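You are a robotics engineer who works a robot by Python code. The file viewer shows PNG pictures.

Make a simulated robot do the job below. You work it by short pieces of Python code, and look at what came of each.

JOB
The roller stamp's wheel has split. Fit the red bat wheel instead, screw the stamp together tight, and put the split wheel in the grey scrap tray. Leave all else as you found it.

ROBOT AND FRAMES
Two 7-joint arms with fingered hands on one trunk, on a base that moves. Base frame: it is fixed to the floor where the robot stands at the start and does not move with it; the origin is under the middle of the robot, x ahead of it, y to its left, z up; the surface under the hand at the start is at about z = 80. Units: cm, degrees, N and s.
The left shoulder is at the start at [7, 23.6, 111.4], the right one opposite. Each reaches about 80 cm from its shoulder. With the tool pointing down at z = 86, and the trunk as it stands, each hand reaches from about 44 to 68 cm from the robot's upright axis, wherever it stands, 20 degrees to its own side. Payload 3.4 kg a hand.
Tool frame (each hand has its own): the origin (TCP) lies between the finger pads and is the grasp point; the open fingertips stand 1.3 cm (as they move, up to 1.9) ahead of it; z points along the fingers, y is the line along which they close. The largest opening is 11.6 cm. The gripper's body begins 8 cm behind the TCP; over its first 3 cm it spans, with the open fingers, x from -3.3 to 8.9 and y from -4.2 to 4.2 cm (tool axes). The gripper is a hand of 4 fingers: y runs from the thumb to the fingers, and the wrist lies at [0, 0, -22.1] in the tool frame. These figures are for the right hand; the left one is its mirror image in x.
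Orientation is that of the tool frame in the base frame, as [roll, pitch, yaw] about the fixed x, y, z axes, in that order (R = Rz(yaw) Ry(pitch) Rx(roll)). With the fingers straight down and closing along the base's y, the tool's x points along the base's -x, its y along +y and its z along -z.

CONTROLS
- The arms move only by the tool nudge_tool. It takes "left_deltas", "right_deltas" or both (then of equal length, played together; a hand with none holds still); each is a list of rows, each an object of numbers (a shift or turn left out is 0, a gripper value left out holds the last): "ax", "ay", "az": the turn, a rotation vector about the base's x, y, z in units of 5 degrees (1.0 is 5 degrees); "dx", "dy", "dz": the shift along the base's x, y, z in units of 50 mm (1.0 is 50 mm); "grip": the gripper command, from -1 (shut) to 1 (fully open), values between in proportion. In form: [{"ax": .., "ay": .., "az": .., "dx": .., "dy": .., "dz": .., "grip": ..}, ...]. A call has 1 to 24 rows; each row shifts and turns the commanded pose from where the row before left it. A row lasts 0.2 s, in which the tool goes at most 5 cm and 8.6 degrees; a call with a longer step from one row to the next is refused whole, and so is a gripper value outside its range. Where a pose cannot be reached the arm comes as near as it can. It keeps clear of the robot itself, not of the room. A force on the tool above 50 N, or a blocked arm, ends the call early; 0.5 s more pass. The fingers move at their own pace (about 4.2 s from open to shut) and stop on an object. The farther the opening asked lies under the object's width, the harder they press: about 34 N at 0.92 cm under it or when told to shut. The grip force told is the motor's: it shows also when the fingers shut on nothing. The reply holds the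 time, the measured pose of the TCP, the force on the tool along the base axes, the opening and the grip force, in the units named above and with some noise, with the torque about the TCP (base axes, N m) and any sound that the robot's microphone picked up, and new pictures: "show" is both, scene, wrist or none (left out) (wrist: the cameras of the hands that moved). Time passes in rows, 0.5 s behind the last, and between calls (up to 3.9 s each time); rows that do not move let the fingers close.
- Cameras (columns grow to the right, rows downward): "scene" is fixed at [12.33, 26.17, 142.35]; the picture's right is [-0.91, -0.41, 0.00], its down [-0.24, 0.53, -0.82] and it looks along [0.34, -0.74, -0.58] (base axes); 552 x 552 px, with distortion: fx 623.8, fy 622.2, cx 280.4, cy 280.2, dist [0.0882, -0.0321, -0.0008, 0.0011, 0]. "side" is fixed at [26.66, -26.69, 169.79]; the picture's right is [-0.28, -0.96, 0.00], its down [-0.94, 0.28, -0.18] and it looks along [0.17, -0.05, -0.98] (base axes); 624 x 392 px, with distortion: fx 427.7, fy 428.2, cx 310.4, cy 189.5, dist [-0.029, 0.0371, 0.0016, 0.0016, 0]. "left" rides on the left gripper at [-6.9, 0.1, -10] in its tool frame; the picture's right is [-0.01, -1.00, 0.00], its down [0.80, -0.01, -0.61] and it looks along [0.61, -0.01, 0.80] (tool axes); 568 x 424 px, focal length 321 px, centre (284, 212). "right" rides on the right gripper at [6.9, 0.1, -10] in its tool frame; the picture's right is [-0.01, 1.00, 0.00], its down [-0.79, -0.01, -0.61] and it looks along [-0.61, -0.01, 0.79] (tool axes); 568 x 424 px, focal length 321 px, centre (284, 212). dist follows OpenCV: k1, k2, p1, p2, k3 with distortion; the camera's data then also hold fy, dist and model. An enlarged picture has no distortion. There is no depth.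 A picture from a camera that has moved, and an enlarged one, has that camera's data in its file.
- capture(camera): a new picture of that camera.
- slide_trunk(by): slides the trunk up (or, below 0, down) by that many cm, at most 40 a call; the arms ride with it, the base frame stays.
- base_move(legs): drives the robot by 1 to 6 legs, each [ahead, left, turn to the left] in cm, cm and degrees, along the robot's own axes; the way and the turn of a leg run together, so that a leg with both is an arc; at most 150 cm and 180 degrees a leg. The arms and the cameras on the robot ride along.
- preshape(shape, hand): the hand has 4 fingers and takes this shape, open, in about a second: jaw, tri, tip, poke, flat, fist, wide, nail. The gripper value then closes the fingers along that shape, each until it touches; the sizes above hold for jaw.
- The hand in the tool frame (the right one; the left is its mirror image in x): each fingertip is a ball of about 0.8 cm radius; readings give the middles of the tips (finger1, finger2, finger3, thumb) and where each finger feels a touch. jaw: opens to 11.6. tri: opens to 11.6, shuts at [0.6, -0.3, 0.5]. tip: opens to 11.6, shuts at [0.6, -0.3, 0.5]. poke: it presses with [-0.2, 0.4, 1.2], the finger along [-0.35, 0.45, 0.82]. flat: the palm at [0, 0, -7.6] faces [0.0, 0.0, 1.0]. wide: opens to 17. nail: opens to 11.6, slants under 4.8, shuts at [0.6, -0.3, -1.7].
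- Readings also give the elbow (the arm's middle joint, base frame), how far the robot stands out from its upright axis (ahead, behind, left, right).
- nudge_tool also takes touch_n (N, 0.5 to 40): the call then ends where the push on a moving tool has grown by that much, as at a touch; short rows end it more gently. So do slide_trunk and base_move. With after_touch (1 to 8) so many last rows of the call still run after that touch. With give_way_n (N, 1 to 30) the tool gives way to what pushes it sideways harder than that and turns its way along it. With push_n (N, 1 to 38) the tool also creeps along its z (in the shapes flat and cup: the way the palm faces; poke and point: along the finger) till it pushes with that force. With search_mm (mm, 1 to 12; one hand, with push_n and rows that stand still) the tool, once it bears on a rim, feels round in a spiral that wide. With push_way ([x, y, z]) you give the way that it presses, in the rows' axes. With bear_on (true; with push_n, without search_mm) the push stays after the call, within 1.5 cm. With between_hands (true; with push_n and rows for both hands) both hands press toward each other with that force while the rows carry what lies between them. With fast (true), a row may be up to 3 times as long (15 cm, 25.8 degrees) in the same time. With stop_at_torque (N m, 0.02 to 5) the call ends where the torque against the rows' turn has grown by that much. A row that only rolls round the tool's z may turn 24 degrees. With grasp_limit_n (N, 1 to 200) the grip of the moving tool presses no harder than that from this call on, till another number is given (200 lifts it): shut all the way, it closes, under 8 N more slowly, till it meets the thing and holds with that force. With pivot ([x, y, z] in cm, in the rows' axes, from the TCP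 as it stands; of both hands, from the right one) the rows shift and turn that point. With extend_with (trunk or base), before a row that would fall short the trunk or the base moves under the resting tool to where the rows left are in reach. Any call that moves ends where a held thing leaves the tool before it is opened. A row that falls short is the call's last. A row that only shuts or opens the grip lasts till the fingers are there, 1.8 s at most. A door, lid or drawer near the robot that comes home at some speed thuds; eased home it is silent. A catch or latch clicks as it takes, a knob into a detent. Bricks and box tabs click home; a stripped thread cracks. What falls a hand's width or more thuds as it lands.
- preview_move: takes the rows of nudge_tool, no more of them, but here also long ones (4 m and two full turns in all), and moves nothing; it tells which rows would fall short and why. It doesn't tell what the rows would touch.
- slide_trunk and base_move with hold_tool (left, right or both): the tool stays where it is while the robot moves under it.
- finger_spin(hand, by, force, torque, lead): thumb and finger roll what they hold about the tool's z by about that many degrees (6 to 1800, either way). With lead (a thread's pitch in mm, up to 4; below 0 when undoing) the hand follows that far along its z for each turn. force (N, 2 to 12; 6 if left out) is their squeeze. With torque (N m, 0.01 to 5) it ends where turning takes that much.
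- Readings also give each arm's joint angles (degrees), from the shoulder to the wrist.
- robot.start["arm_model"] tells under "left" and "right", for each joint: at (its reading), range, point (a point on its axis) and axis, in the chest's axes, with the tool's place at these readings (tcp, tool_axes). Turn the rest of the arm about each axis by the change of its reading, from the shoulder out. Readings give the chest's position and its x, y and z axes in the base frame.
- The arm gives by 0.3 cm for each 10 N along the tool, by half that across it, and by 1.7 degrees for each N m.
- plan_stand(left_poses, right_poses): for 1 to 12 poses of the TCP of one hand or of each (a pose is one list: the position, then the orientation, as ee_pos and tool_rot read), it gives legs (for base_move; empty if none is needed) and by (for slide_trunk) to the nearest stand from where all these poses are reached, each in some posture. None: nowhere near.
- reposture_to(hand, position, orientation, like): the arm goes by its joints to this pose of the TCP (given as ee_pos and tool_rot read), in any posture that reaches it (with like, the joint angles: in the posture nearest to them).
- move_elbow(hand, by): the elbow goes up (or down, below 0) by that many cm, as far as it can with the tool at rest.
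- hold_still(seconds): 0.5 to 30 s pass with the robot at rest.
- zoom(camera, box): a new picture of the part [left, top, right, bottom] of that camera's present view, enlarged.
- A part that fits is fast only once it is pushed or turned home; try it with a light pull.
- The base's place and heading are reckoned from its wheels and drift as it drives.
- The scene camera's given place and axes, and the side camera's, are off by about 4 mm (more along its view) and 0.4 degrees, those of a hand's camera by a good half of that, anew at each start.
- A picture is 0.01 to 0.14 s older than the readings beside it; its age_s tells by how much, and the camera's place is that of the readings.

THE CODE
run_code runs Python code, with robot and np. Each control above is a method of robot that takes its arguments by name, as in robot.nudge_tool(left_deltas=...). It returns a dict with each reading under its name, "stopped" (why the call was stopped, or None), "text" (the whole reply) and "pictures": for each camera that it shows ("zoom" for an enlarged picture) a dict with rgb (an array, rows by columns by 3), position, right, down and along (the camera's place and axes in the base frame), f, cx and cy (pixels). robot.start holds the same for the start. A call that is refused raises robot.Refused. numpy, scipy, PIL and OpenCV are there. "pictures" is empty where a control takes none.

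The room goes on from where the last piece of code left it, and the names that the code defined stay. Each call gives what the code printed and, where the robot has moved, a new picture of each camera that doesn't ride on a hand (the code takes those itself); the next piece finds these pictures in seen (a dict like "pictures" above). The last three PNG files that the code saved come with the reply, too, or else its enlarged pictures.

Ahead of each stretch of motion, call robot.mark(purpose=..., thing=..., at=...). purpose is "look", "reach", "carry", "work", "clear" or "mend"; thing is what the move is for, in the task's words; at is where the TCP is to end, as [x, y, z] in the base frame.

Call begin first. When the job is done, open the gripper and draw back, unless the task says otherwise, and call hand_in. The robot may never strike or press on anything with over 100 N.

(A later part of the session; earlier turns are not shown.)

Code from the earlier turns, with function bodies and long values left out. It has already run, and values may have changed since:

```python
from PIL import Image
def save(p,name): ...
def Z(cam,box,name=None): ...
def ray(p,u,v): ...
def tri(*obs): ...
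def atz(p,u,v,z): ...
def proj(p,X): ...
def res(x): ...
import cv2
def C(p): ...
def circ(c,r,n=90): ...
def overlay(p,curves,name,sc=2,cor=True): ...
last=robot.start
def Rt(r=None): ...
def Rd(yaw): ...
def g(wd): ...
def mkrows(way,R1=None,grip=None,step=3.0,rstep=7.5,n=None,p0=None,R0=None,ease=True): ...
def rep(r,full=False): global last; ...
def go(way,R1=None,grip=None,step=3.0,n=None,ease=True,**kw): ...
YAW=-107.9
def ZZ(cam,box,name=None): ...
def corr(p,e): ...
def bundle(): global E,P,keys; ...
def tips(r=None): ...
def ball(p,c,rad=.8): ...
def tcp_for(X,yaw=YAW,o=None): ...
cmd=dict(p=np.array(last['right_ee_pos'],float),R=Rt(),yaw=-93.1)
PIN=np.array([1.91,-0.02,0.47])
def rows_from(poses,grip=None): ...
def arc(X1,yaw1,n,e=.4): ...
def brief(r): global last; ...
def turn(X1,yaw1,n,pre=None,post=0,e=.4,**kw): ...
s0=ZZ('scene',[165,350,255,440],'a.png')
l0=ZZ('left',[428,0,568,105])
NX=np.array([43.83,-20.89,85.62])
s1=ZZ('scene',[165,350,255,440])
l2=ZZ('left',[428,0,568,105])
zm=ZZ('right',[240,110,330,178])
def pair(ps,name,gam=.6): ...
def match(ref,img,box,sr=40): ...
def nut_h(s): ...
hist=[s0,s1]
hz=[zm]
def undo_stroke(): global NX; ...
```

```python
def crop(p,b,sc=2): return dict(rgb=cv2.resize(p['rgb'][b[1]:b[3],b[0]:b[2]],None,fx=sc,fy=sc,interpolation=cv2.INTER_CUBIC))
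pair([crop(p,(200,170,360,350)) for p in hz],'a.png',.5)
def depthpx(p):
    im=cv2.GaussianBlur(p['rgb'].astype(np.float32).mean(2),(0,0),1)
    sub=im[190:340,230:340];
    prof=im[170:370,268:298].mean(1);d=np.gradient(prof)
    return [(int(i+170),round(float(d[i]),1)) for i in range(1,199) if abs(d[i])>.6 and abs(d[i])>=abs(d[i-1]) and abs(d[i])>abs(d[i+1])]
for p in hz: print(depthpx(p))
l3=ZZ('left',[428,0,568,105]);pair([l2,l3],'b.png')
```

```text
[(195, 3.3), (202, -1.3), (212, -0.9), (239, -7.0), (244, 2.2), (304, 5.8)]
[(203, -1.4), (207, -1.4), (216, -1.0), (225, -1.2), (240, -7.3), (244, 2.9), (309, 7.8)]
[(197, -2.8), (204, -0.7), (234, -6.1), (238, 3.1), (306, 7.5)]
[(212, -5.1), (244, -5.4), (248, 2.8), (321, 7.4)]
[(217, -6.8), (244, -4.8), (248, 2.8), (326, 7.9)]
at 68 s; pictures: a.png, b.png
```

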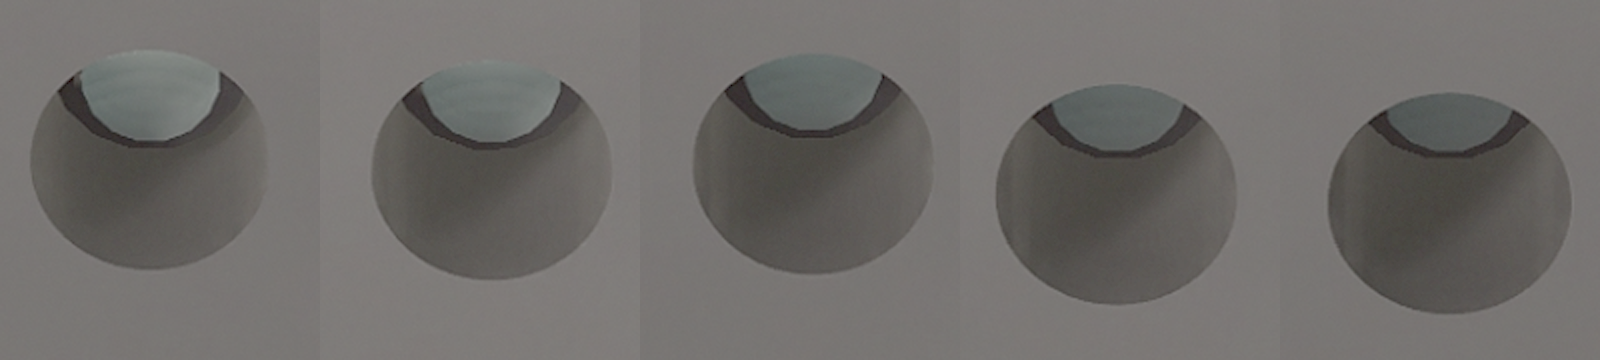

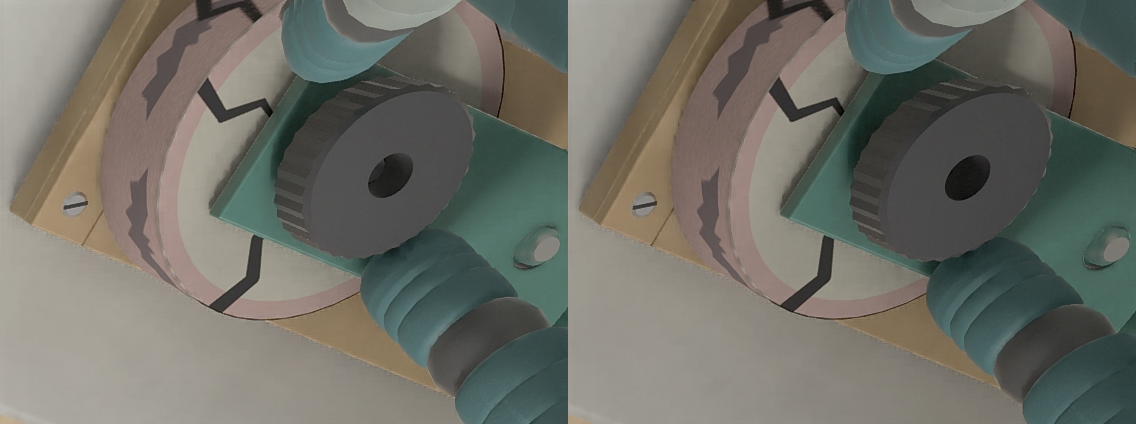

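```python
def sync(z_only=False):
    if z_only: cmd['p']=np.r_[cmd['p'][:2],last['right_ee_pos'][2]]
    else: cmd['p']=np.array(last['right_ee_pos'],float)
def dpx(p):
    im=cv2.GaussianBlur(p['rgb'].astype(np.float32).mean(2),(0,0),1)
    best=None
    for c in range(250,350,6):
        d=np.gradient(im[170:400,c-8:c+8].mean(1));i=110+d[110:].argmax()
        if d[i]>1.5 and (best is None or i>best[0]): 
            j=i-112+d[i-112:i-55].argmin() if i>=112 else 0
            k=i-104+d[i-104:i-55].argmax()
            best=(int(i),int(i-j),int(i-k),c)
    return best
print([dpx(p) for p in hz])
ns=5;held=[]
def undo_a():
    global ns
    brief(robot.nudge_tool(right_deltas=[dict(grip=-1)],grasp_limit_n=8))
    sync(True);z=cmd['p'][2]-PIN[2]
    turn([43.82,-20.9,z+.22],-52,15,fast=True);ns+=1
    p=ZZ('right',[240,110,330,178]);held.append(p);print('>>> held',ns,dpx(p))
def undo_b():
    sync(True)
    turn([43.83,-20.89,85.55+.05*ns],-232,12,pre=g(3.4),fast=True)
    s=ZZ('scene',[165,350,255,440]);hist.append(s);hz.append(ZZ('right',[240,110,330,178]));print('>>>',ns,nut_h(s),dpx(hz[-1]))
undo_a()
pair([hz[-1],held[-1]],'a.png');pair([ZZ('scene',[165,350,255,440])],'b.png')
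```

```text
[(134, 65, 61, 268), (140, 70, 66, 286), (137, 73, 68, 286), (152, 77, 73, 274), (157, 111, 78, 286)]
t 70.1 stop None pos [45.11, -22.44, 85.95] err [ 0.09 -0.06 -0.34] rot [179.8, -0.1, 128.0] F [-0.32, -0.21, 0.1] T [0.0, -0.04, -0.03] gf 8.4 
   tips [1.9  1.68 0.46] [ 1.87 -1.88  0.44] mid [ 43.87 -21.01  85.5 ] touch [[1.84, 1.13, 0.44], None, None, [1.8, -1.37, 0.58]] []
t 73.8 stop None pos [42.83, -19.36, 86.32] err [0.2  0.05 0.15] rot [-179.8, 0.3, -52.1] F [-0.4, -2.1, -3.0] T [0.03, 0.05, -0.07] gf 7.6 
   tips [1.9  1.68 0.46] [ 1.87 -1.88  0.44] mid [ 44.07 -20.78  85.86] touch [[1.96, 1.16, 0.45], None, None, [1.89, -1.3, 0.51]] []
>>> held 6 (140, 111, 77, 292)
at 74 s; pictures: scene, side, a.png, b.png
```

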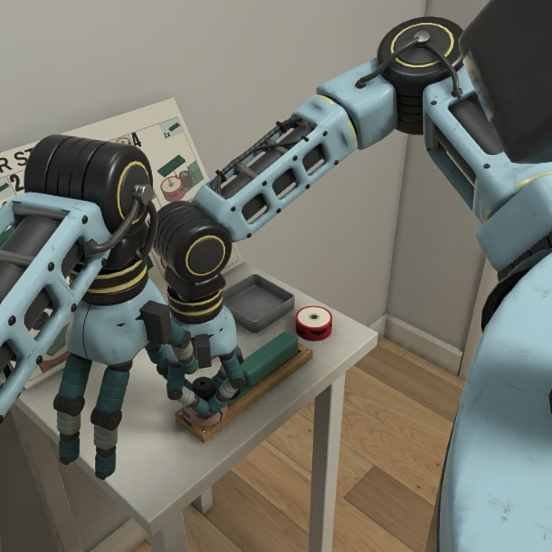

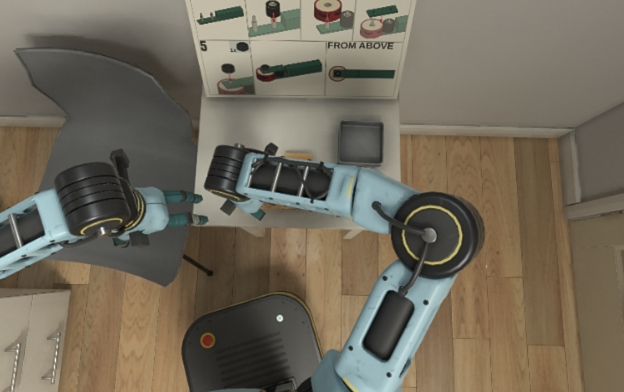

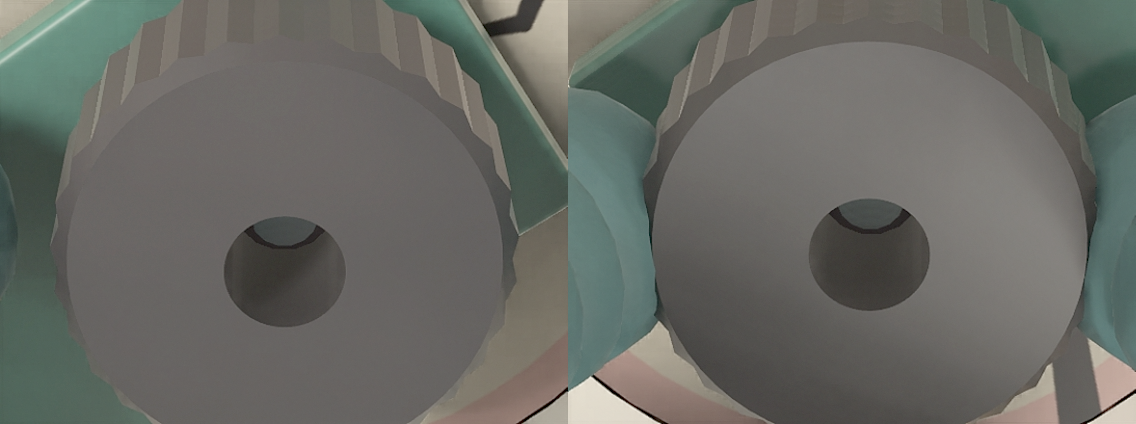

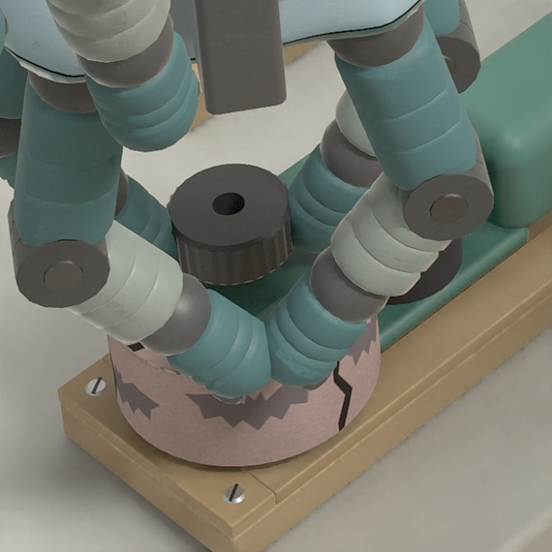

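```python
brief(robot.nudge_tool(right_deltas=[dict(dz=-.02),dict(dz=-.02)]))
undo_b()
pair([hist[-2],hist[-1]],'a.png');pair([hz[-2],hz[-1]],'b.png')
```

```text
t 74.6 stop None pos [42.74, -19.45, 86.13] err [ 0.11 -0.04 -0.04] rot [-179.7, 0.2, -52.2] F [-2.5, -2.6, 0.5] T [-0.04, 0.07, -0.09] gf 7.9 
   tips [1.9  1.68 0.46] [ 1.88 -1.81  0.47] mid [ 43.95 -20.9   85.66] touch [[1.88, 1.22, 0.5], None, None, [1.91, -1.34, 0.53]] []
t 78.7 stop None pos [45.2, -22.3, 86.2] err [ 0.18  0.08 -0.12] rot [179.9, -0.1, 127.7] F [-0.8, 0.3, -0.2] T [0.02, -0.04, 0.0] gf 0.0 
   tips [1.9  2.44 0.47] [ 1.9  -2.5   0.42] mid [ 44.01 -20.81  85.76] touch None []
>>> 6 {'rise_mm': np.float64(3.01), 'nut': array([-3.8, -9.6]), 'plate': array([-0.1,  1.1]), 'q': (0.99, 1.0)} (147, 109, 80, 268)
at 79 s; pictures: scene, side, a.png, b.png
```

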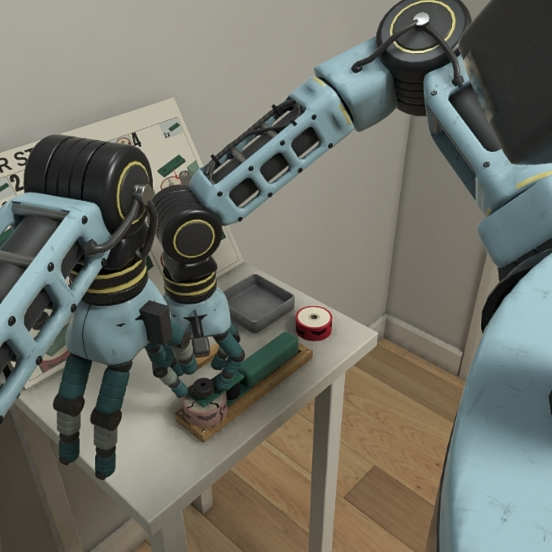

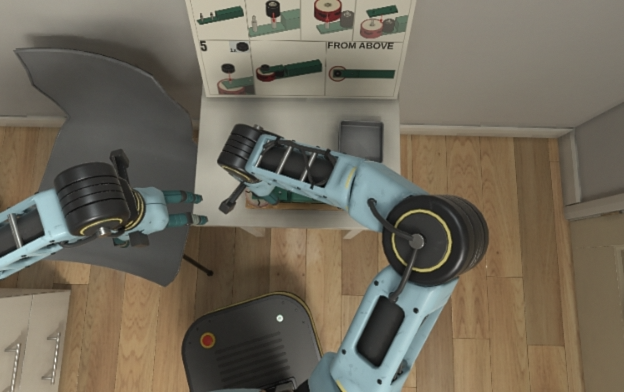

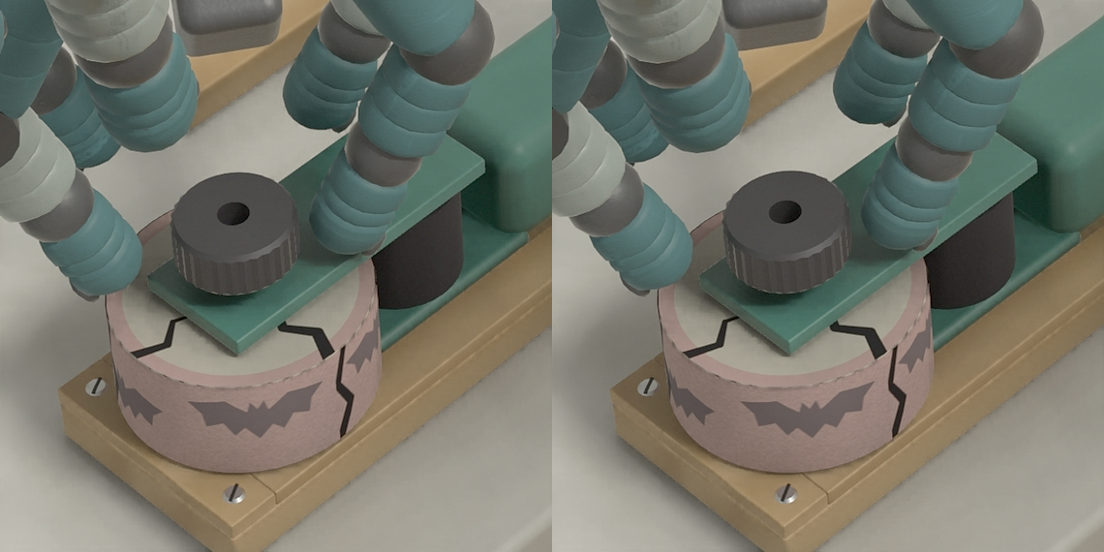

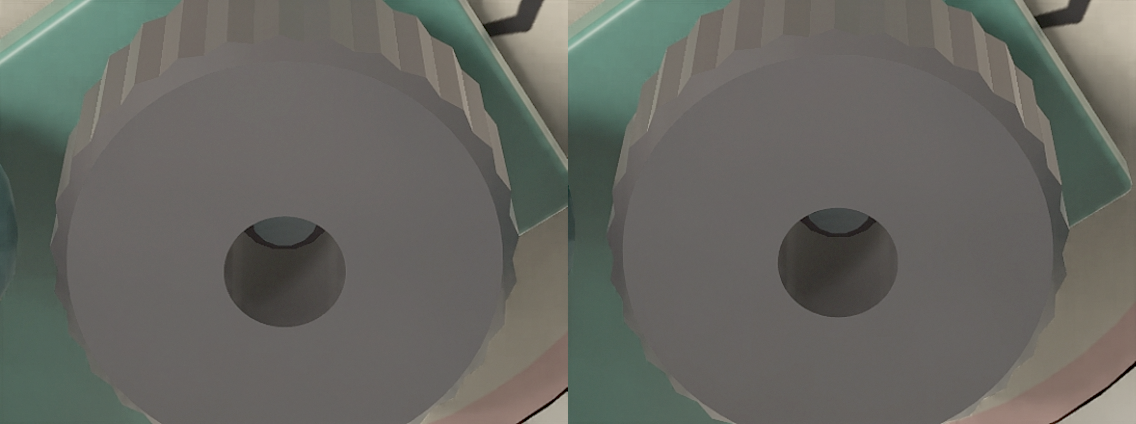

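```python
def undo_a(dz=.04):
    global ns
    brief(robot.nudge_tool(right_deltas=[dict(grip=-1)],grasp_limit_n=8))
    sync(True);z=cmd['p'][2]-PIN[2]
    r=turn([43.80,-20.92,z+dz],-52,15,fast=True);ns+=1
    p=ZZ('right',[240,110,330,178]);held.append(p);print('>>> held',ns,dpx(p));return r
for i in range(3):
    r=undo_a()
    if r['stopped'] or np.linalg.norm(r['right_contact_force'])>12: break
    undo_b()
    a,b=nut_h(hist[-2]),nut_h(hist[-1])
    if b['rise_mm']-a['rise_mm']<.25 or abs(b['nut'][0]-a['nut'][0])>3: break
pair([hist[-2],hist[-1]],'a.png');pair([hz[-2],hz[-1]],'b.png');pair([l3,ZZ('left',[428,0,568,105])],'c.png')
```

```text
t 80.8 stop None pos [45.18, -22.35, 86.2] err [ 0.16  0.03 -0.12] rot [179.9, -0.1, 127.9] F [-0.3, -0.11, 0.22] T [-0.01, 0.0, 0.0] gf 8.2 
   tips [1.92 1.65 0.51] [ 1.99 -1.98  0.5 ] mid [ 43.85 -20.91  85.7 ] touch [[1.85, 1.09, 0.48], None, None, [1.75, -1.41, 0.56]] []
t 84.4 stop None pos [42.66, -19.39, 86.27] err [0.05 0.04 0.03] rot [179.9, 0.3, -52.3] F [-1.7, -1.9, 1.5] T [-0.06, 0.01, -0.03] gf 7.8 
   tips [1.92 1.65 0.51] [ 1.99 -1.98  0.5 ] mid [ 43.98 -20.83  85.75] touch [[1.93, 1.22, 0.47], None, None, [1.94, -1.31, 0.5]] []
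>>> held 7 (145, 110, 82, 286)
t 88.2 stop None pos [45.19, -22.25, 86.41] err [0.17 0.13 0.04] rot [179.9, -0.2, 127.8] F [0.2, -0.5, -0.1] T [-0.01, 0.01, 0.01] gf 0.0 
   tips [1.95 2.52 0.53] [ 1.9  -2.57  0.49] mid [ 43.99 -20.74  85.91] touch None []
>>> 7 {'rise_mm': np.float64(3.51), 'nut': array([ -4.3, -11.4]), 'plate': array([-0.1,  1. ]), 'q': (0.99, 1.0)} (119, 109, 81, 274)
t 90.9 stop None pos [45.18, -22.25, 86.4] err [0.16 0.13 0.03] rot [179.9, -0.2, 127.8] F [-0.17, 0.01, 0.05] T [-0.02, -0.04, -0.03] gf 7.9 
   tips [1.96 1.67 0.42] [ 1.87 -2.04  0.38] mid [ 43.86 -20.85  86.01] touch [[1.95, 1.14, 0.44], None, None, [1.78, -1.35, 0.4]] []
t 94.5 stop None pos [42.66, -19.41, 86.45] err [0.05 0.02 0.01] rot [179.9, 0.0, -52.1] F [-3.5, -0.6, 3.1] T [-0.08, 0.01, -0.08] gf 8.1 
   tips [1.89 1.74 0.48] [ 1.94 -1.88  0.39] mid [ 43.89 -20.88  86.01] touch [[1.94, 1.08, 0.56], None, None, [1.74, -1.39, 0.45]] []
>>> held 8 (124, 110, 83, 286)
t 98.7 stop None pos [45.37, -22.18, 86.35] err [ 0.35  0.2  -0.07] rot [179.7, -0.1, 127.7] F [-0.2, 0.2, -0.5] T [-0.02, -0.03, -0.03] gf 0.0 
   tips [1.91 2.52 0.48] [ 1.92 -2.52  0.32] mid [ 44.2  -20.66  85.95] touch None []
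>>> 8 {'rise_mm': np.float64(3.75), 'nut': array([ -6.2, -12.9]), 'plate': array([-0.9,  0.5]), 'q': (1.0, 0.99)} (132, 110, 88, 268)
at 99 s; pictures: scene, side, a.png, b.png, c.png
```

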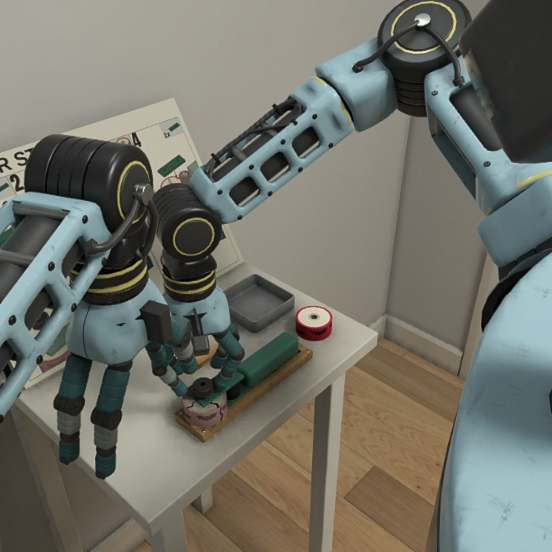

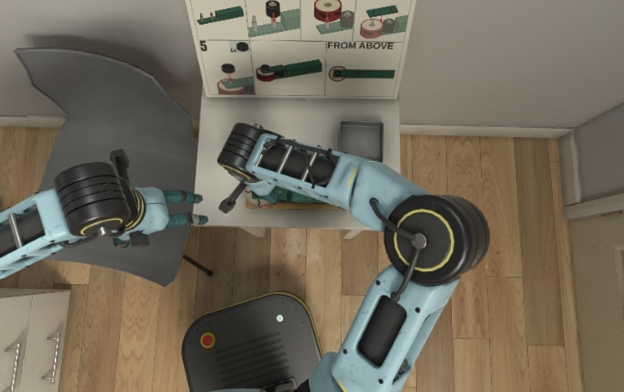

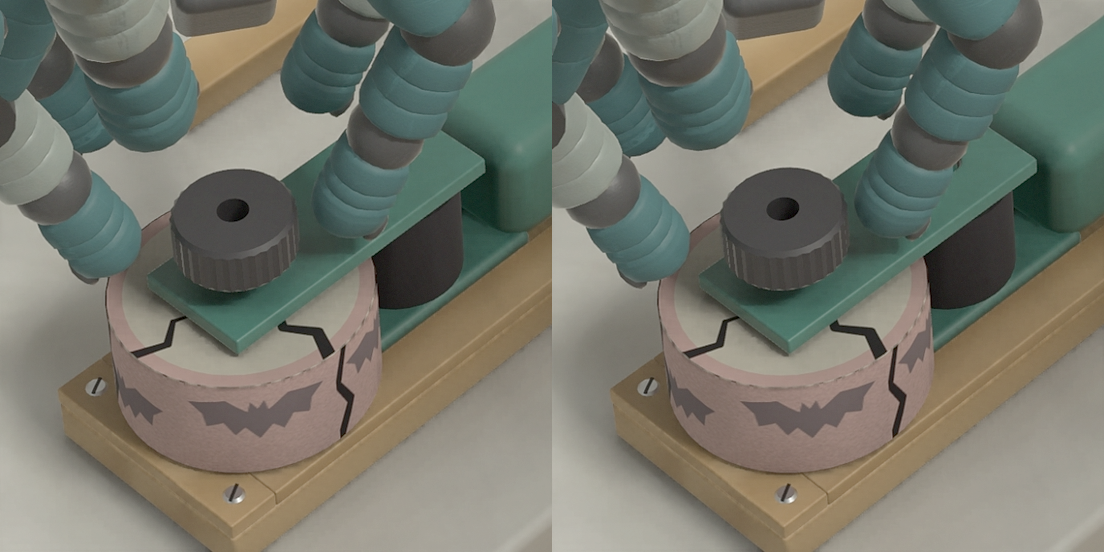

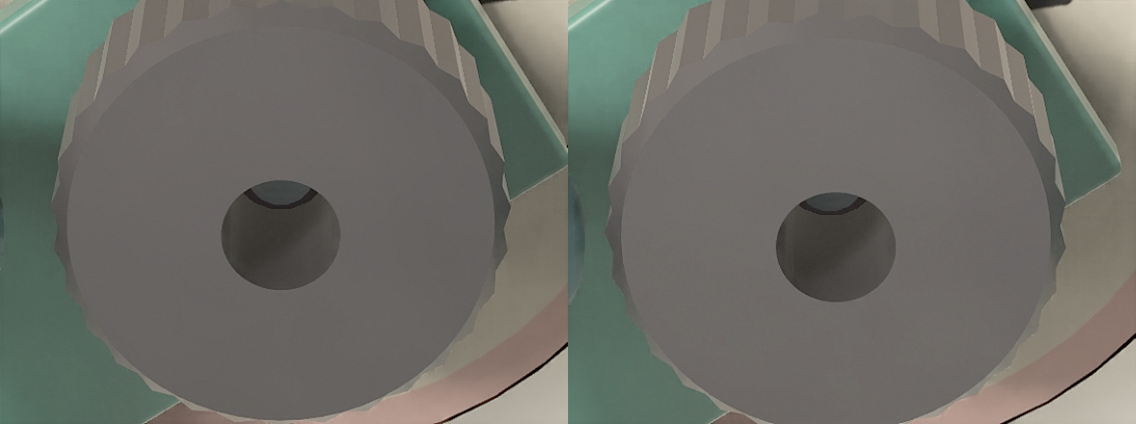

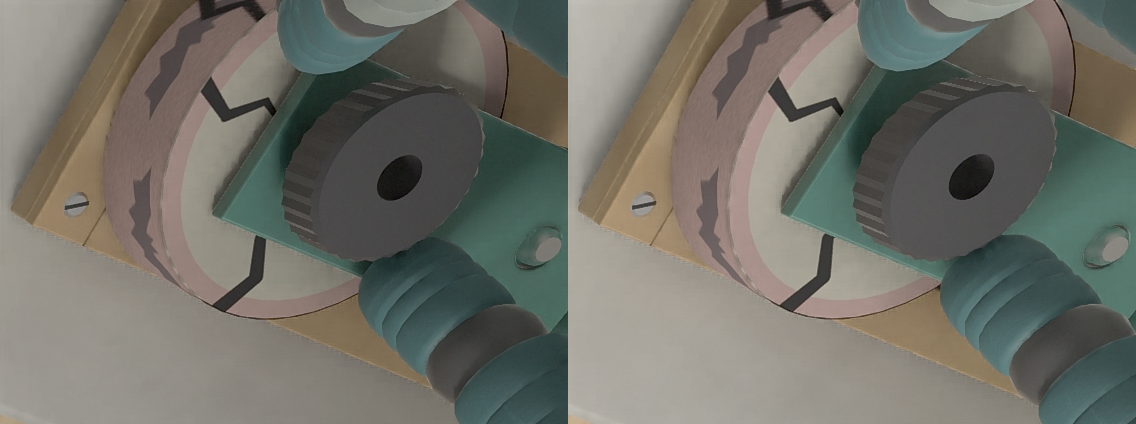

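```python
def pinch(X,f,extra=0):
    sync();t=tcp_for(X,cmd['yaw']);d=(t-cmd['p'])/5
    r=robot.nudge_tool(right_deltas=[dict(dx=float(d[0]),dy=float(d[1]),dz=float(d[2])),dict(grip=-1)]+[{}]*extra,grasp_limit_n=f)
    cmd['p']=t;return brief(r)
pinch([43.86,-20.86,85.92],8)
sync(True);z=cmd['p'][2]-PIN[2]
turn([43.82,-20.9,z+.17],-52,15,fast=True);ns+=1
p=ZZ('right',[240,110,330,178]);held.append(p);print('>>> held',ns,dpx(p))
pair([held[-2],held[-1]],'a.png');pair([hist[-1],ZZ('scene',[165,350,255,440])],'b.png')
```

```text
t 100.9 stop None pos [44.85, -22.54, 86.43] err [-0.2  -0.19  0.04] rot [179.8, -0.1, 127.9] F [-0.1, 0.9, 1.2] T [-0.01, 0.01, 0.0] gf 7.9 
   tips [1.86 1.76 0.44] [ 1.91 -1.78  0.34] mid [ 43.68 -21.06  86.04] touch [[1.91, 1.22, 0.4], None, None, [1.77, -1.38, 0.41]] []
t 104.5 stop None pos [42.29, -19.47, 86.46] err [-0.34 -0.06 -0.14] rot [179.9, 0.4, -52.2] F [1.2, 0.8, -0.3] T [0.02, 0.02, 0.06] gf 7.8 
   tips [1.86 1.76 0.44] [ 1.8  -1.81  0.39] mid [ 43.43 -20.9   86.03] touch [[1.93, 1.12, 0.39], None, None, [1.75, -1.31, 0.43]] []
>>> held 9 (142, 108, 96, 292)
at 104 s; pictures: scene, side, a.png, b.png
```

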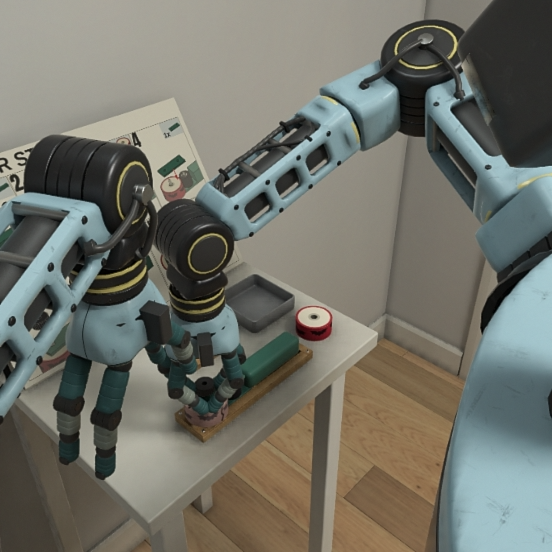

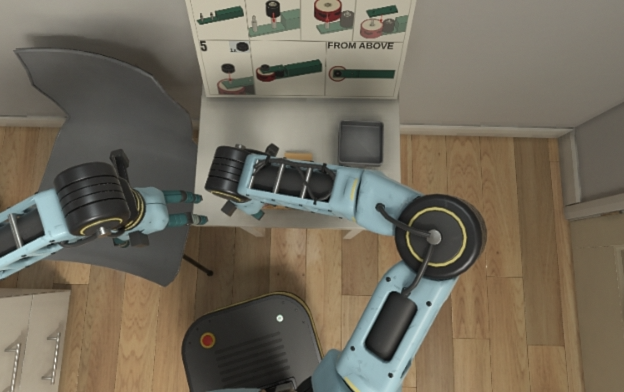

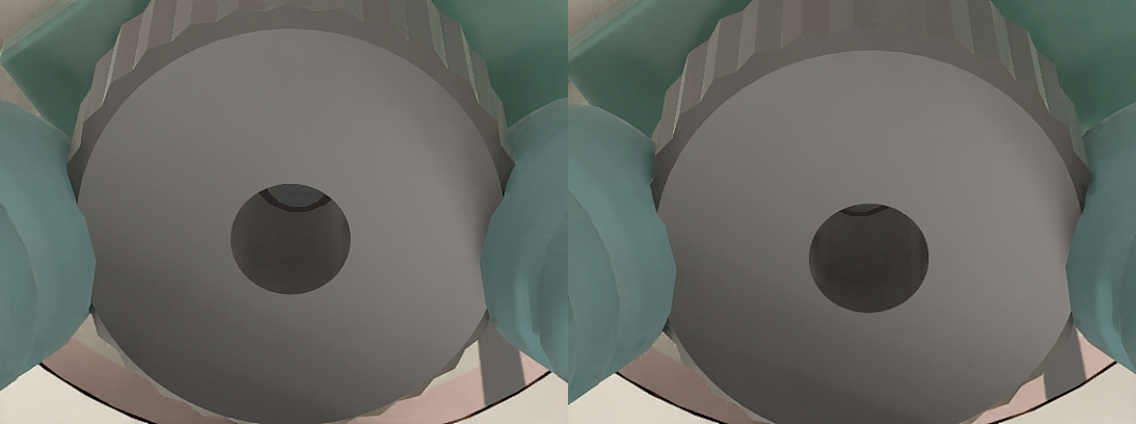

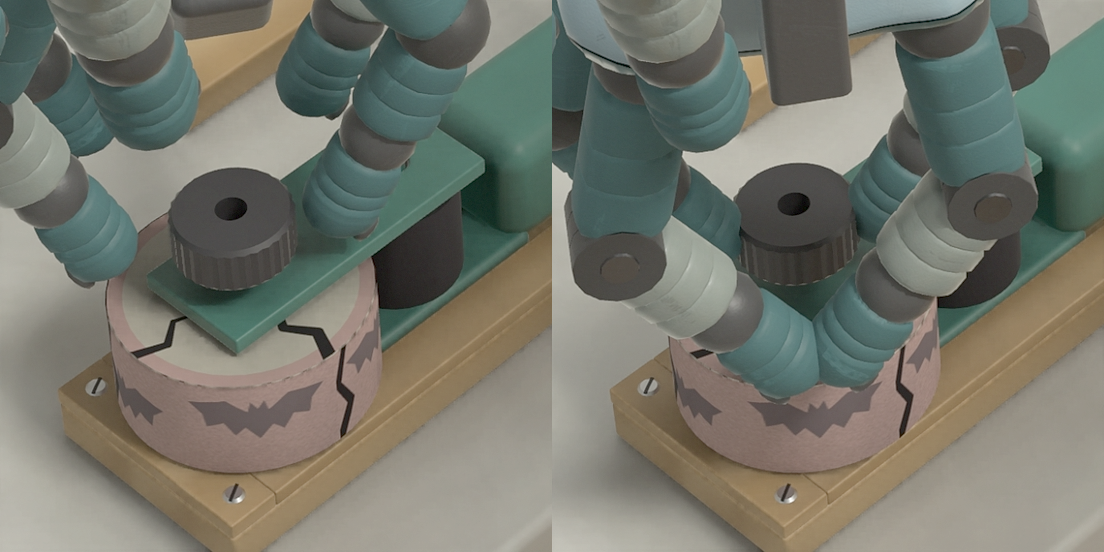

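```python
sA=ZZ('scene',[165,350,255,440])
cmd['p']=cmd['p']+[0,0,.4]
brief(robot.nudge_tool(right_deltas=[dict(dx=.01,dz=.04),dict(dx=.01,dz=.04),{}]))
p=ZZ('right',[240,110,330,178])
pair([held[-1],p],'a.png');pair([sA,ZZ('scene',[165,350,255,440])],'b.png')
```

```text
t 105.2 stop None pos [42.33, -19.52, 86.9] err [-0.3  -0.11 -0.1 ] rot [179.9, 0.4, -52.3] F [-0.1, -0.1, 0.2] T [0.01, 0.03, 0.01] gf 8.4 
   tips [1.86 1.76 0.44] [ 1.8  -1.81  0.39] mid [ 43.47 -20.95  86.47] touch [[1.91, 1.24, 0.35], None, None, [1.77, -1.35, 0.48]] []
at 105 s; pictures: scene, side, a.png, b.png
```

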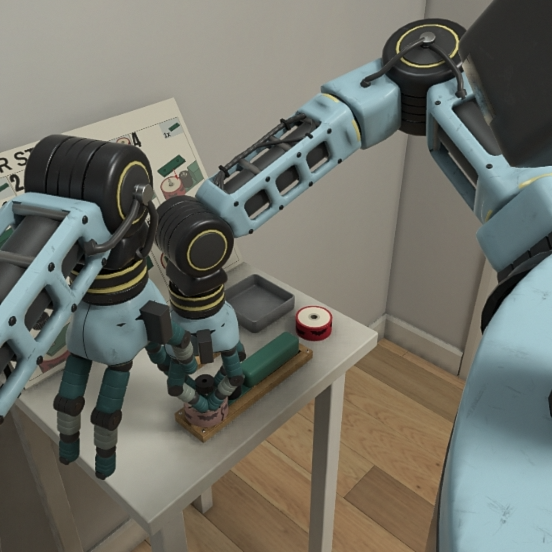

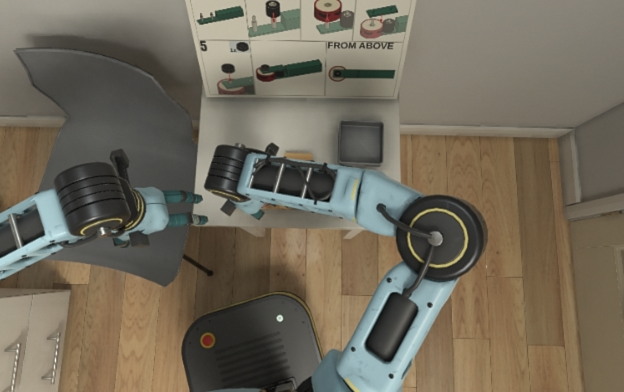

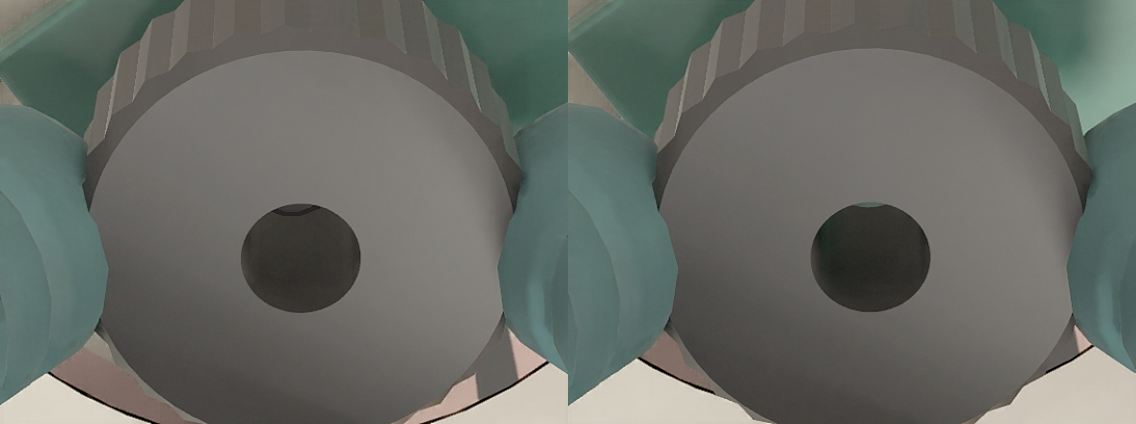

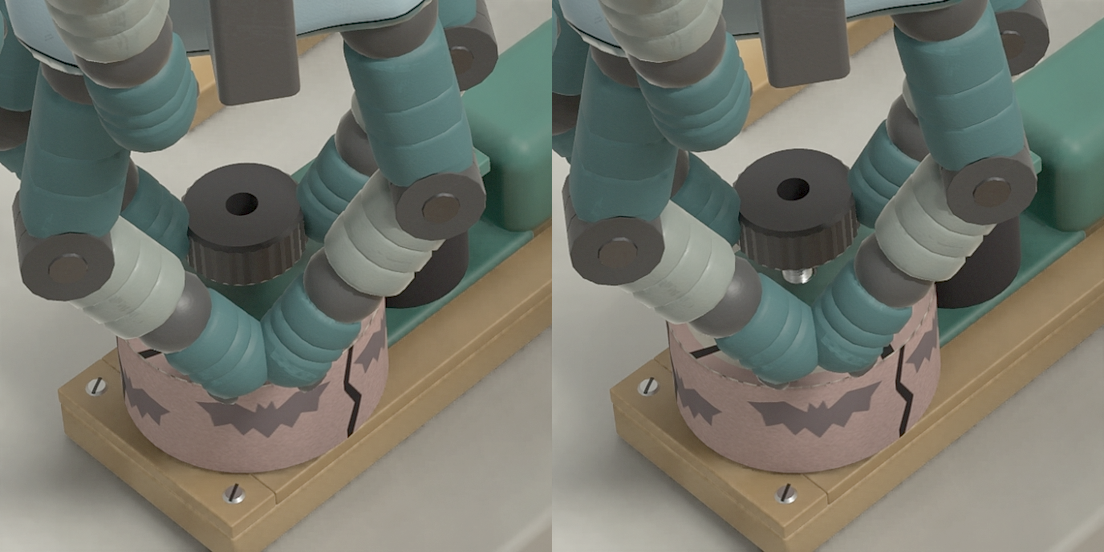

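```python
def mv(way,yaw=None,grip=None,step=3.0,n=None,ease=True,pre=None,post=None,**kw):
    yaw=cmd['yaw'] if yaw is None else yaw
    rows=(pre or [])+mkrows(way,Rd(yaw),grip,step,n=n,p0=cmd['p'],R0=cmd['R'],ease=ease)+(post or [])
    r=robot.nudge_tool(right_deltas=rows,**kw)
    cmd.update(p=np.array(np.atleast_2d(way)[-1],float),R=Rd(yaw),yaw=yaw)
    brief(r)
    if r['stopped']: cmd['p']=np.array(r['right_ee_pos'],float)
    return r
cmd['p']=np.array(last['right_ee_pos'])+[.1,0,.05]
NT=np.array([52.5,-19.5,80.9]);t=tcp_for(NT)
robot.mark(purpose='carry',thing="thumb nut to the table",at=t.round(1).tolist())
c=cmd['p']
mv([c+[0,0,1.5],[47,-19,88.6],t+[-.5,0,4.5],t+[0,0,1.0]],YAW,step=1.8)
mv([t+[0,0,-.4]],n=7,ease=False,touch_n=2.0)
zn=ZZ('right',[160,60,400,240],'a.png')
```

```text
t 107.2 stop None pos [51.71, -17.77, 87.06] err [-1.36 -0.09  4.69] rot [180.0, 0.4, -89.8] F [-1.0, 0.4, 0.1] T [-0.01, 0.02, -0.03] gf 7.6 
   tips [1.86 1.76 0.44] [ 1.8  -1.81  0.39] mid [ 51.74 -19.6   86.63] touch [[1.98, 1.14, 0.41], None, None, [1.74, -1.27, 0.38]] []
t 108.6 stop None pos [51.39, -18.03, 86.09] err [-1.68 -0.35  5.12] rot [-179.9, 0.2, -89.6] F [-0.6, 0.3, -0.3] T [-0.01, 0.0, -0.03] gf 8.0 
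   tips [1.86 1.76 0.44] [ 1.8  -1.81  0.39] mid [ 51.43 -19.86  85.67] touch [[1.94, 1.2, 0.38], None, None, [1.78, -1.28, 0.36]] []
at 109 s; pictures: scene, side, a.png
```

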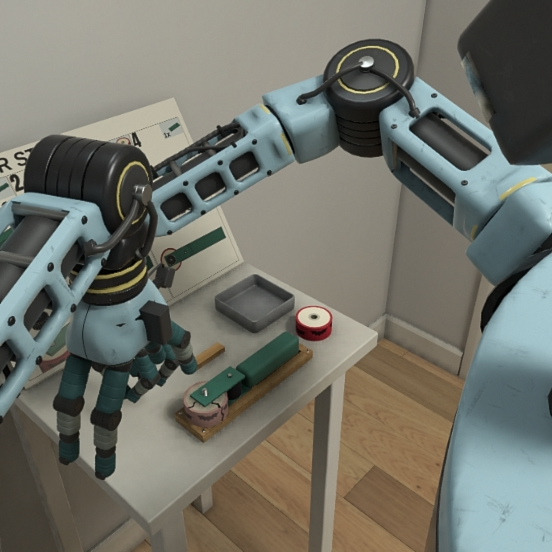

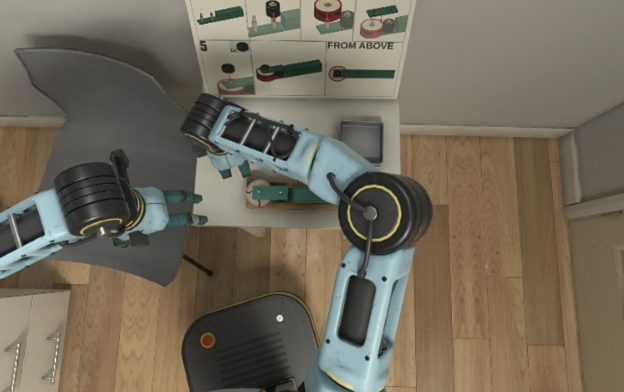

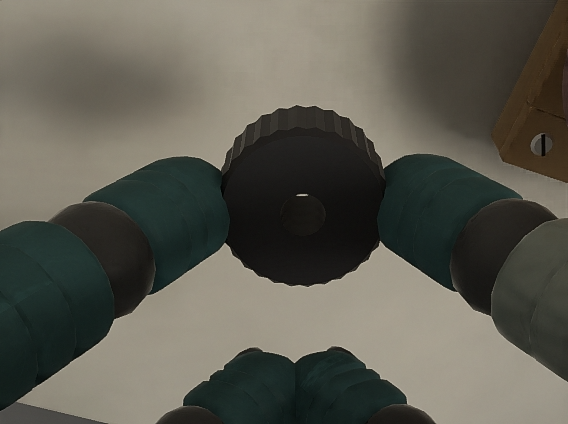

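```python
print(last['text'])
cmd.update(p=np.array(last['right_ee_pos'],float),R=Rd(-89.7),yaw=-89.7)
for X in ([51.4,-20,80.9],[51,-21.5,80.9],[50.5,-22.5,80.9],[53,-23,80.9],[55,-26,80.9],[55,-30,80.9]):
  for y in (-89.7,YAW):
    t=tcp_for(X,y)
    print(X,y,robot.preview_move(right_deltas=mkrows([t+[0,0,3],t],Rd(y),p0=cmd['p'],R0=cmd['R']))['text'].split('right fingertips')[0])
```

```text
time: 108.6
left_ee_pos: [40.77, -4.98, 99.57]
left_tool_rot: [179.9, 0.0, 180.0]
left_contact_force: [-0.2, -0.7, 0.0]
left_wrist_torque: [0.0, -0.01, -0.01]
left_width: 11.58
left_grip_force: 0.1
left_shape: jaw
left_fingertips: [[-1.92, 6.62, 0.45], [1.85, 6.58, 0.51], [1.91, -6.56, 0.48], [-1.9, -6.57, 0.55]]
left_joint angles: [93.1, 6.2, -75.3, 89.1, -87.2, 105.2, -6.4]
left_elbow: [34.19, 23.8, 113.48]
right_ee_pos: [51.39, -18.03, 86.09]
right_tool_rot: [-179.9, 0.2, -89.6]
right_contact_force: [-0.6, 0.3, -0.3]
right_wrist_torque: [-0.01, 0.0, -0.03]
right_width: 1.45
right_grip_force: 8.0
right_shape: tip
right_fingertips: [[1.86, 1.76, 0.44], [-1.88, 0.41, 0.42], [-1.87, -0.73, 0.45], [1.8, -1.81, 0.39]]
right_touch: [[1.94, 1.2, 0.38], -, -, [1.78, -1.28, 0.36]]
right_joint angles: [-66.9, 146.0, 52.7, 91.4, 110.1, -66.6, -133.3]
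right_elbow: [29.75, -36.63, 119.22]
right hand out of reach, approached as far as the arm can: row 6 (row 6: joint 1, 2 at its end (1 is at the shoulder); short by 0.4 cm and 0.0 degrees)
right joints allow a turn about the tool's z of: [300.0, -30.0]
trunk travel left (down, up): [-62.2, 31.8]
robot x, y, heading: [-0.06, 0.15, -0.1]
stands out: [57.1, 26.3, 30.0, 44.8]
chest position: [0.41, -0.05, 111.56]
chest axes: [[1.0, 0.0, -0.0032], [0.0, 1.0, 0.0009], [0.0032, -0.0009, 1.0]]
[51.4, -20, 80.9] -89.7 right hand would fall short: row 1, 2 (row 1: joint 1, 2 at its end (1 is at the shoulder); short by 1.8 cm and 0.0 degrees; another posture of the arm reaches the last pose; with extend_with the robot looks for a place from which the rows are in reach)

[51.4, -20, 80.9] -107.9 right hand would fall short: row 1, 2, 3, 4 (row 1: joint 1, 2 at its end (1 is at the shoulder); short by 0.7 cm and 2.0 degrees; another posture of the arm reaches the last pose; with extend_with the robot looks for a place from which the rows are in reach)

[51, -21.5, 80.9] -89.7 right hand would fall short: row 3 (row 3: joint 1, 2 at its end (1 is at the shoulder); short by 1.5 cm and 0.0 degrees; another posture of the arm reaches the last pose; with extend_with the robot looks for a place from which the rows are in reach)

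[51, -21.5, 80.9] -107.9 right hand would fall short: row 3, 4 (row 3: joint 1, 2 at its end (1 is at the shoulder); short by 0.9 cm and 3.0 degrees; another posture of the arm reaches the last pose; with extend_with the robot looks for a place from which the rows are in reach)

[50.5, -22.5, 80.9] -89.7 every row is in reach

[50.5, -22.5, 80.9] -107.9 right hand would fall short: row 4 (row 4: joint 1, 2 at its end (1 is at the shoulder); short by 0.4 cm and 1.0 degrees; another posture of the arm reaches the last pose; with extend_with the robot looks for a place from which the rows are in reach)

[53, -23, 80.9] -89.7 right hand would fall short: row 2, 3 (row 2: joint 1, 2 at its end (1 is at the shoulder); short by 0.7 cm and 0.0 degrees; another posture of the arm reaches the last pose; with extend_with the robot looks for a place from which the rows are in reach)

[53, -23, 80.9] -107.9 right hand would fall short: row 3, 4 (row 3: joint 1, 2 at its end (1 is at the shoulder); short by 1.8 cm and 5.0 degrees; another posture of the arm reaches the last pose; with extend_with the robot looks for a place from which the rows are in reach)

[55, -26, 80.9] -89.7 right hand would fall short: row 4, 5 (row 4: joint 1, 2 at its end (1 is at the shoulder); short by 1.5 cm and 0.0 degrees; another posture of the arm reaches the last pose; with extend_with the robot looks for a place from which the rows are in reach)

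[55, -26, 80.9] -107.9 right hand would fall short: row 3, 4, 5 (row 3: joint 1, 2 at its end (1 is at the shoulder); short by 1.1 cm and 2.0 degrees; another posture of the arm reaches the last pose; with extend_with the robot looks for a place from which the rows are in reach)

[55, -30, 80.9] -89.7 every row is in reach

[55, -30, 80.9] -107.9 right hand would fall short: row 6 (row 6: joint 1, 2 at its end (1 is at the shoulder); short by 1.0 cm and 1.0 degrees; another posture of the arm reaches the last pose; with extend_with the robot looks for a place from which the rows are in reach)
at 109 s; pictures: scene, side
```

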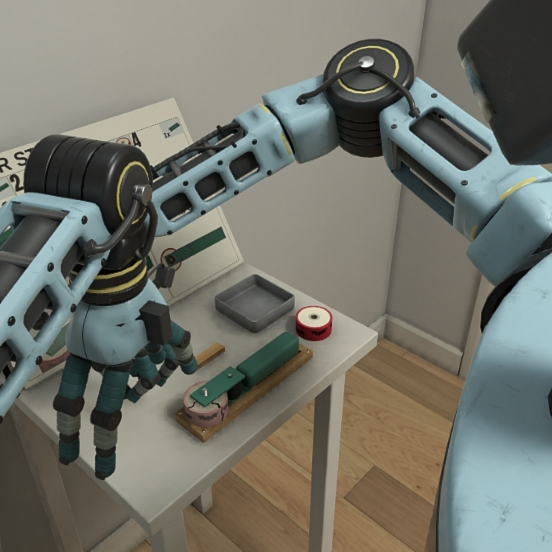

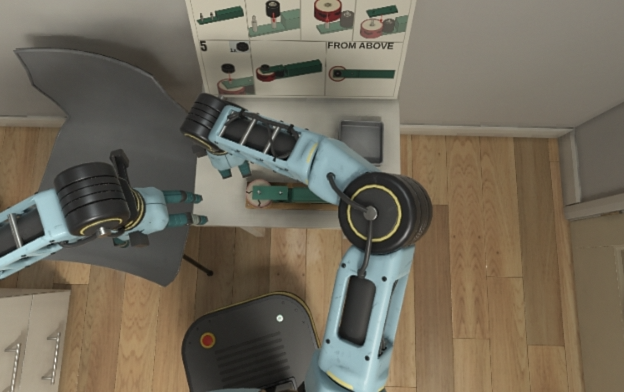

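```python
def brief(r):
    global last
    last=r
    ft=np.array(r['right_fingertips']);mid=np.array(r['right_ee_pos'])+Rt(r).apply((ft[0]+ft[3])/2)
    print('t',r['time'],'stop',r['stopped'],'pos',r['right_ee_pos'],'err',(np.array(r['right_ee_pos'])-cmd['p']).round(2),'rot',r['right_tool_rot'],'F',r.get('right_mean force',r['right_contact_force']),'T',r['right_wrist_torque'],'gf',r['right_grip_force'],'w',r['right_width'],'\n   tips',ft.tolist(),'mid',mid.round(2),'touch',r.get('right_touch'),'J',r['right_joint angles'],[l for l in r['text'].split('\n') if not l.startswith(('left_','right_','right joints','time','trunk','stands','chest','robot x'))])
    return r
NY=-89.7
NT=np.array([50.8,-21.2,80.9]);t=tcp_for(NT,NY)
robot.mark(purpose='carry',thing="thumb nut to the table",at=t.round(1).tolist())
r=brief(robot.slide_trunk(by=-3.3,hold_tool='left'));print(r['left_ee_pos']);sync()
rows=mkrows([t+[0,0,.7],t+[0,0,-.4]],Rd(NY),p0=cmd['p'],R0=cmd['R'],n=10,ease=False)
pv=robot.preview_move(right_deltas=rows)['text'];print(pv)
if pv.startswith('every') and not r['stopped']: mv([t+[0,0,.7],t+[0,0,-.4]],n=10,ease=False,touch_n=2.0)
zn2=ZZ('right',[160,60,400,240]);pair([zn,zn2],'a.png')
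```

```text
t 110.0 stop None pos [51.32, -18.07, 82.72] err [-0.07 -0.04 -3.37] rot [-179.9, 0.4, -89.5] F [-0.4, 0.0, -0.9] T [-0.02, 0.0, -0.03] gf 8.2 w 1.45 
   tips [[1.86, 1.76, 0.44], [-1.88, 0.41, 0.42], [-1.87, -0.73, 0.45], [1.8, -1.81, 0.39]] mid [ 51.36 -19.9   82.29] touch [[1.9, 1.29, 0.37], None, None, [1.77, -1.33, 0.41]] J [-66.3, 146.4, 51.8, 91.4, 110.8, -66.0, -133.6] []
[40.77, -4.98, 99.61]
every row is in reach
right fingertips at the last pose, as now bent (base frame): [[49.1, -21.2, 80.6], [50.5, -17.4, 80.6], [51.6, -17.4, 80.6], [52.7, -21.1, 80.6]]
t 112.5 stop stopped in row 10 (right hand): the force on the tool changed by as much as was asked; the commanded pose now lies on the row's line, as far along as the tool got pos [50.88, -19.41, 81.77] err [ 0.11 -0.12  0.8 ] rot [180.0, 0.2, -89.6] F [1.5, -0.3, -0.3] T [0.0, 0.04, 0.03] gf 8.0 w 1.45 
   tips [[1.95, 1.7, 0.41], [-1.88, 0.41, 0.42], [-1.87, -0.73, 0.45], [1.8, -1.81, 0.39]] mid [ 50.95 -21.28  81.36] touch [[1.87, 1.17, 0.45], None, None, [1.73, -1.28, 0.37]] J [-66.5, 144.4, 50.5, 93.0, 109.6, -64.8, -134.1] ["stopped in row 10 (right hand): the force on the tool changed by as much as was asked; the commanded pose now lies on the row's line, as far along as the tool got"]
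at 112 s; pictures: scene, side, a.png
```

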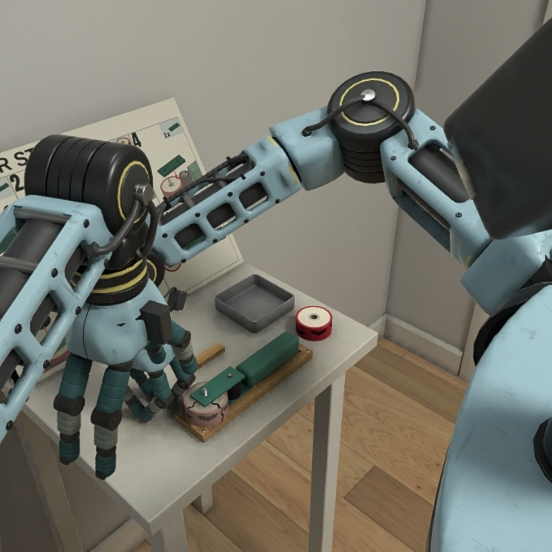

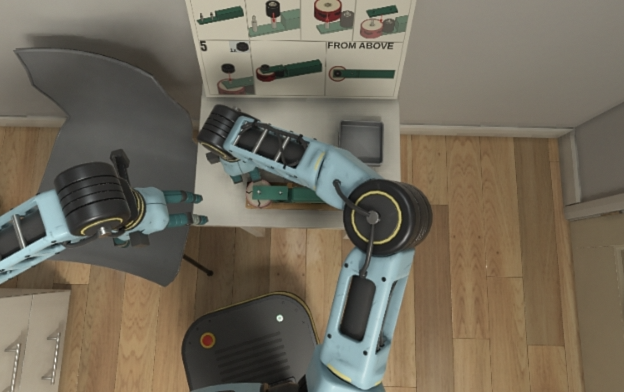

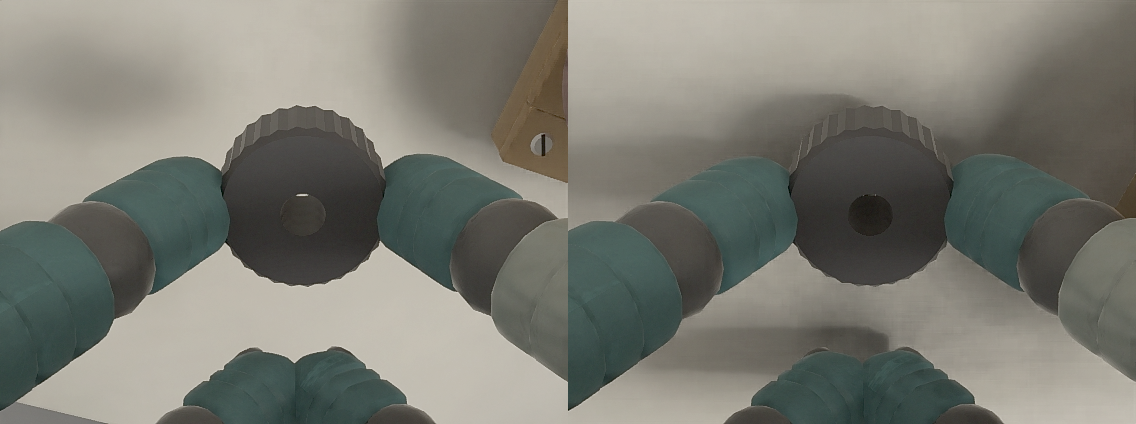

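```python
a=ZZ('left',[428,0,568,105]);b=ZZ('scene',[120,340,230,450]);c=ZZ('side',[200,150,304,215])
pair([a],'a.png');pair([b],'b.png');pair([c],'c.png')
r=robot.capture(camera='right');print(r.get('right_contact_force'),r.keys())
```

```text
None dict_keys(['stopped', 'text', 'taken', 'pictures'])
at 112 s; pictures: a.png, b.png, c.png
```

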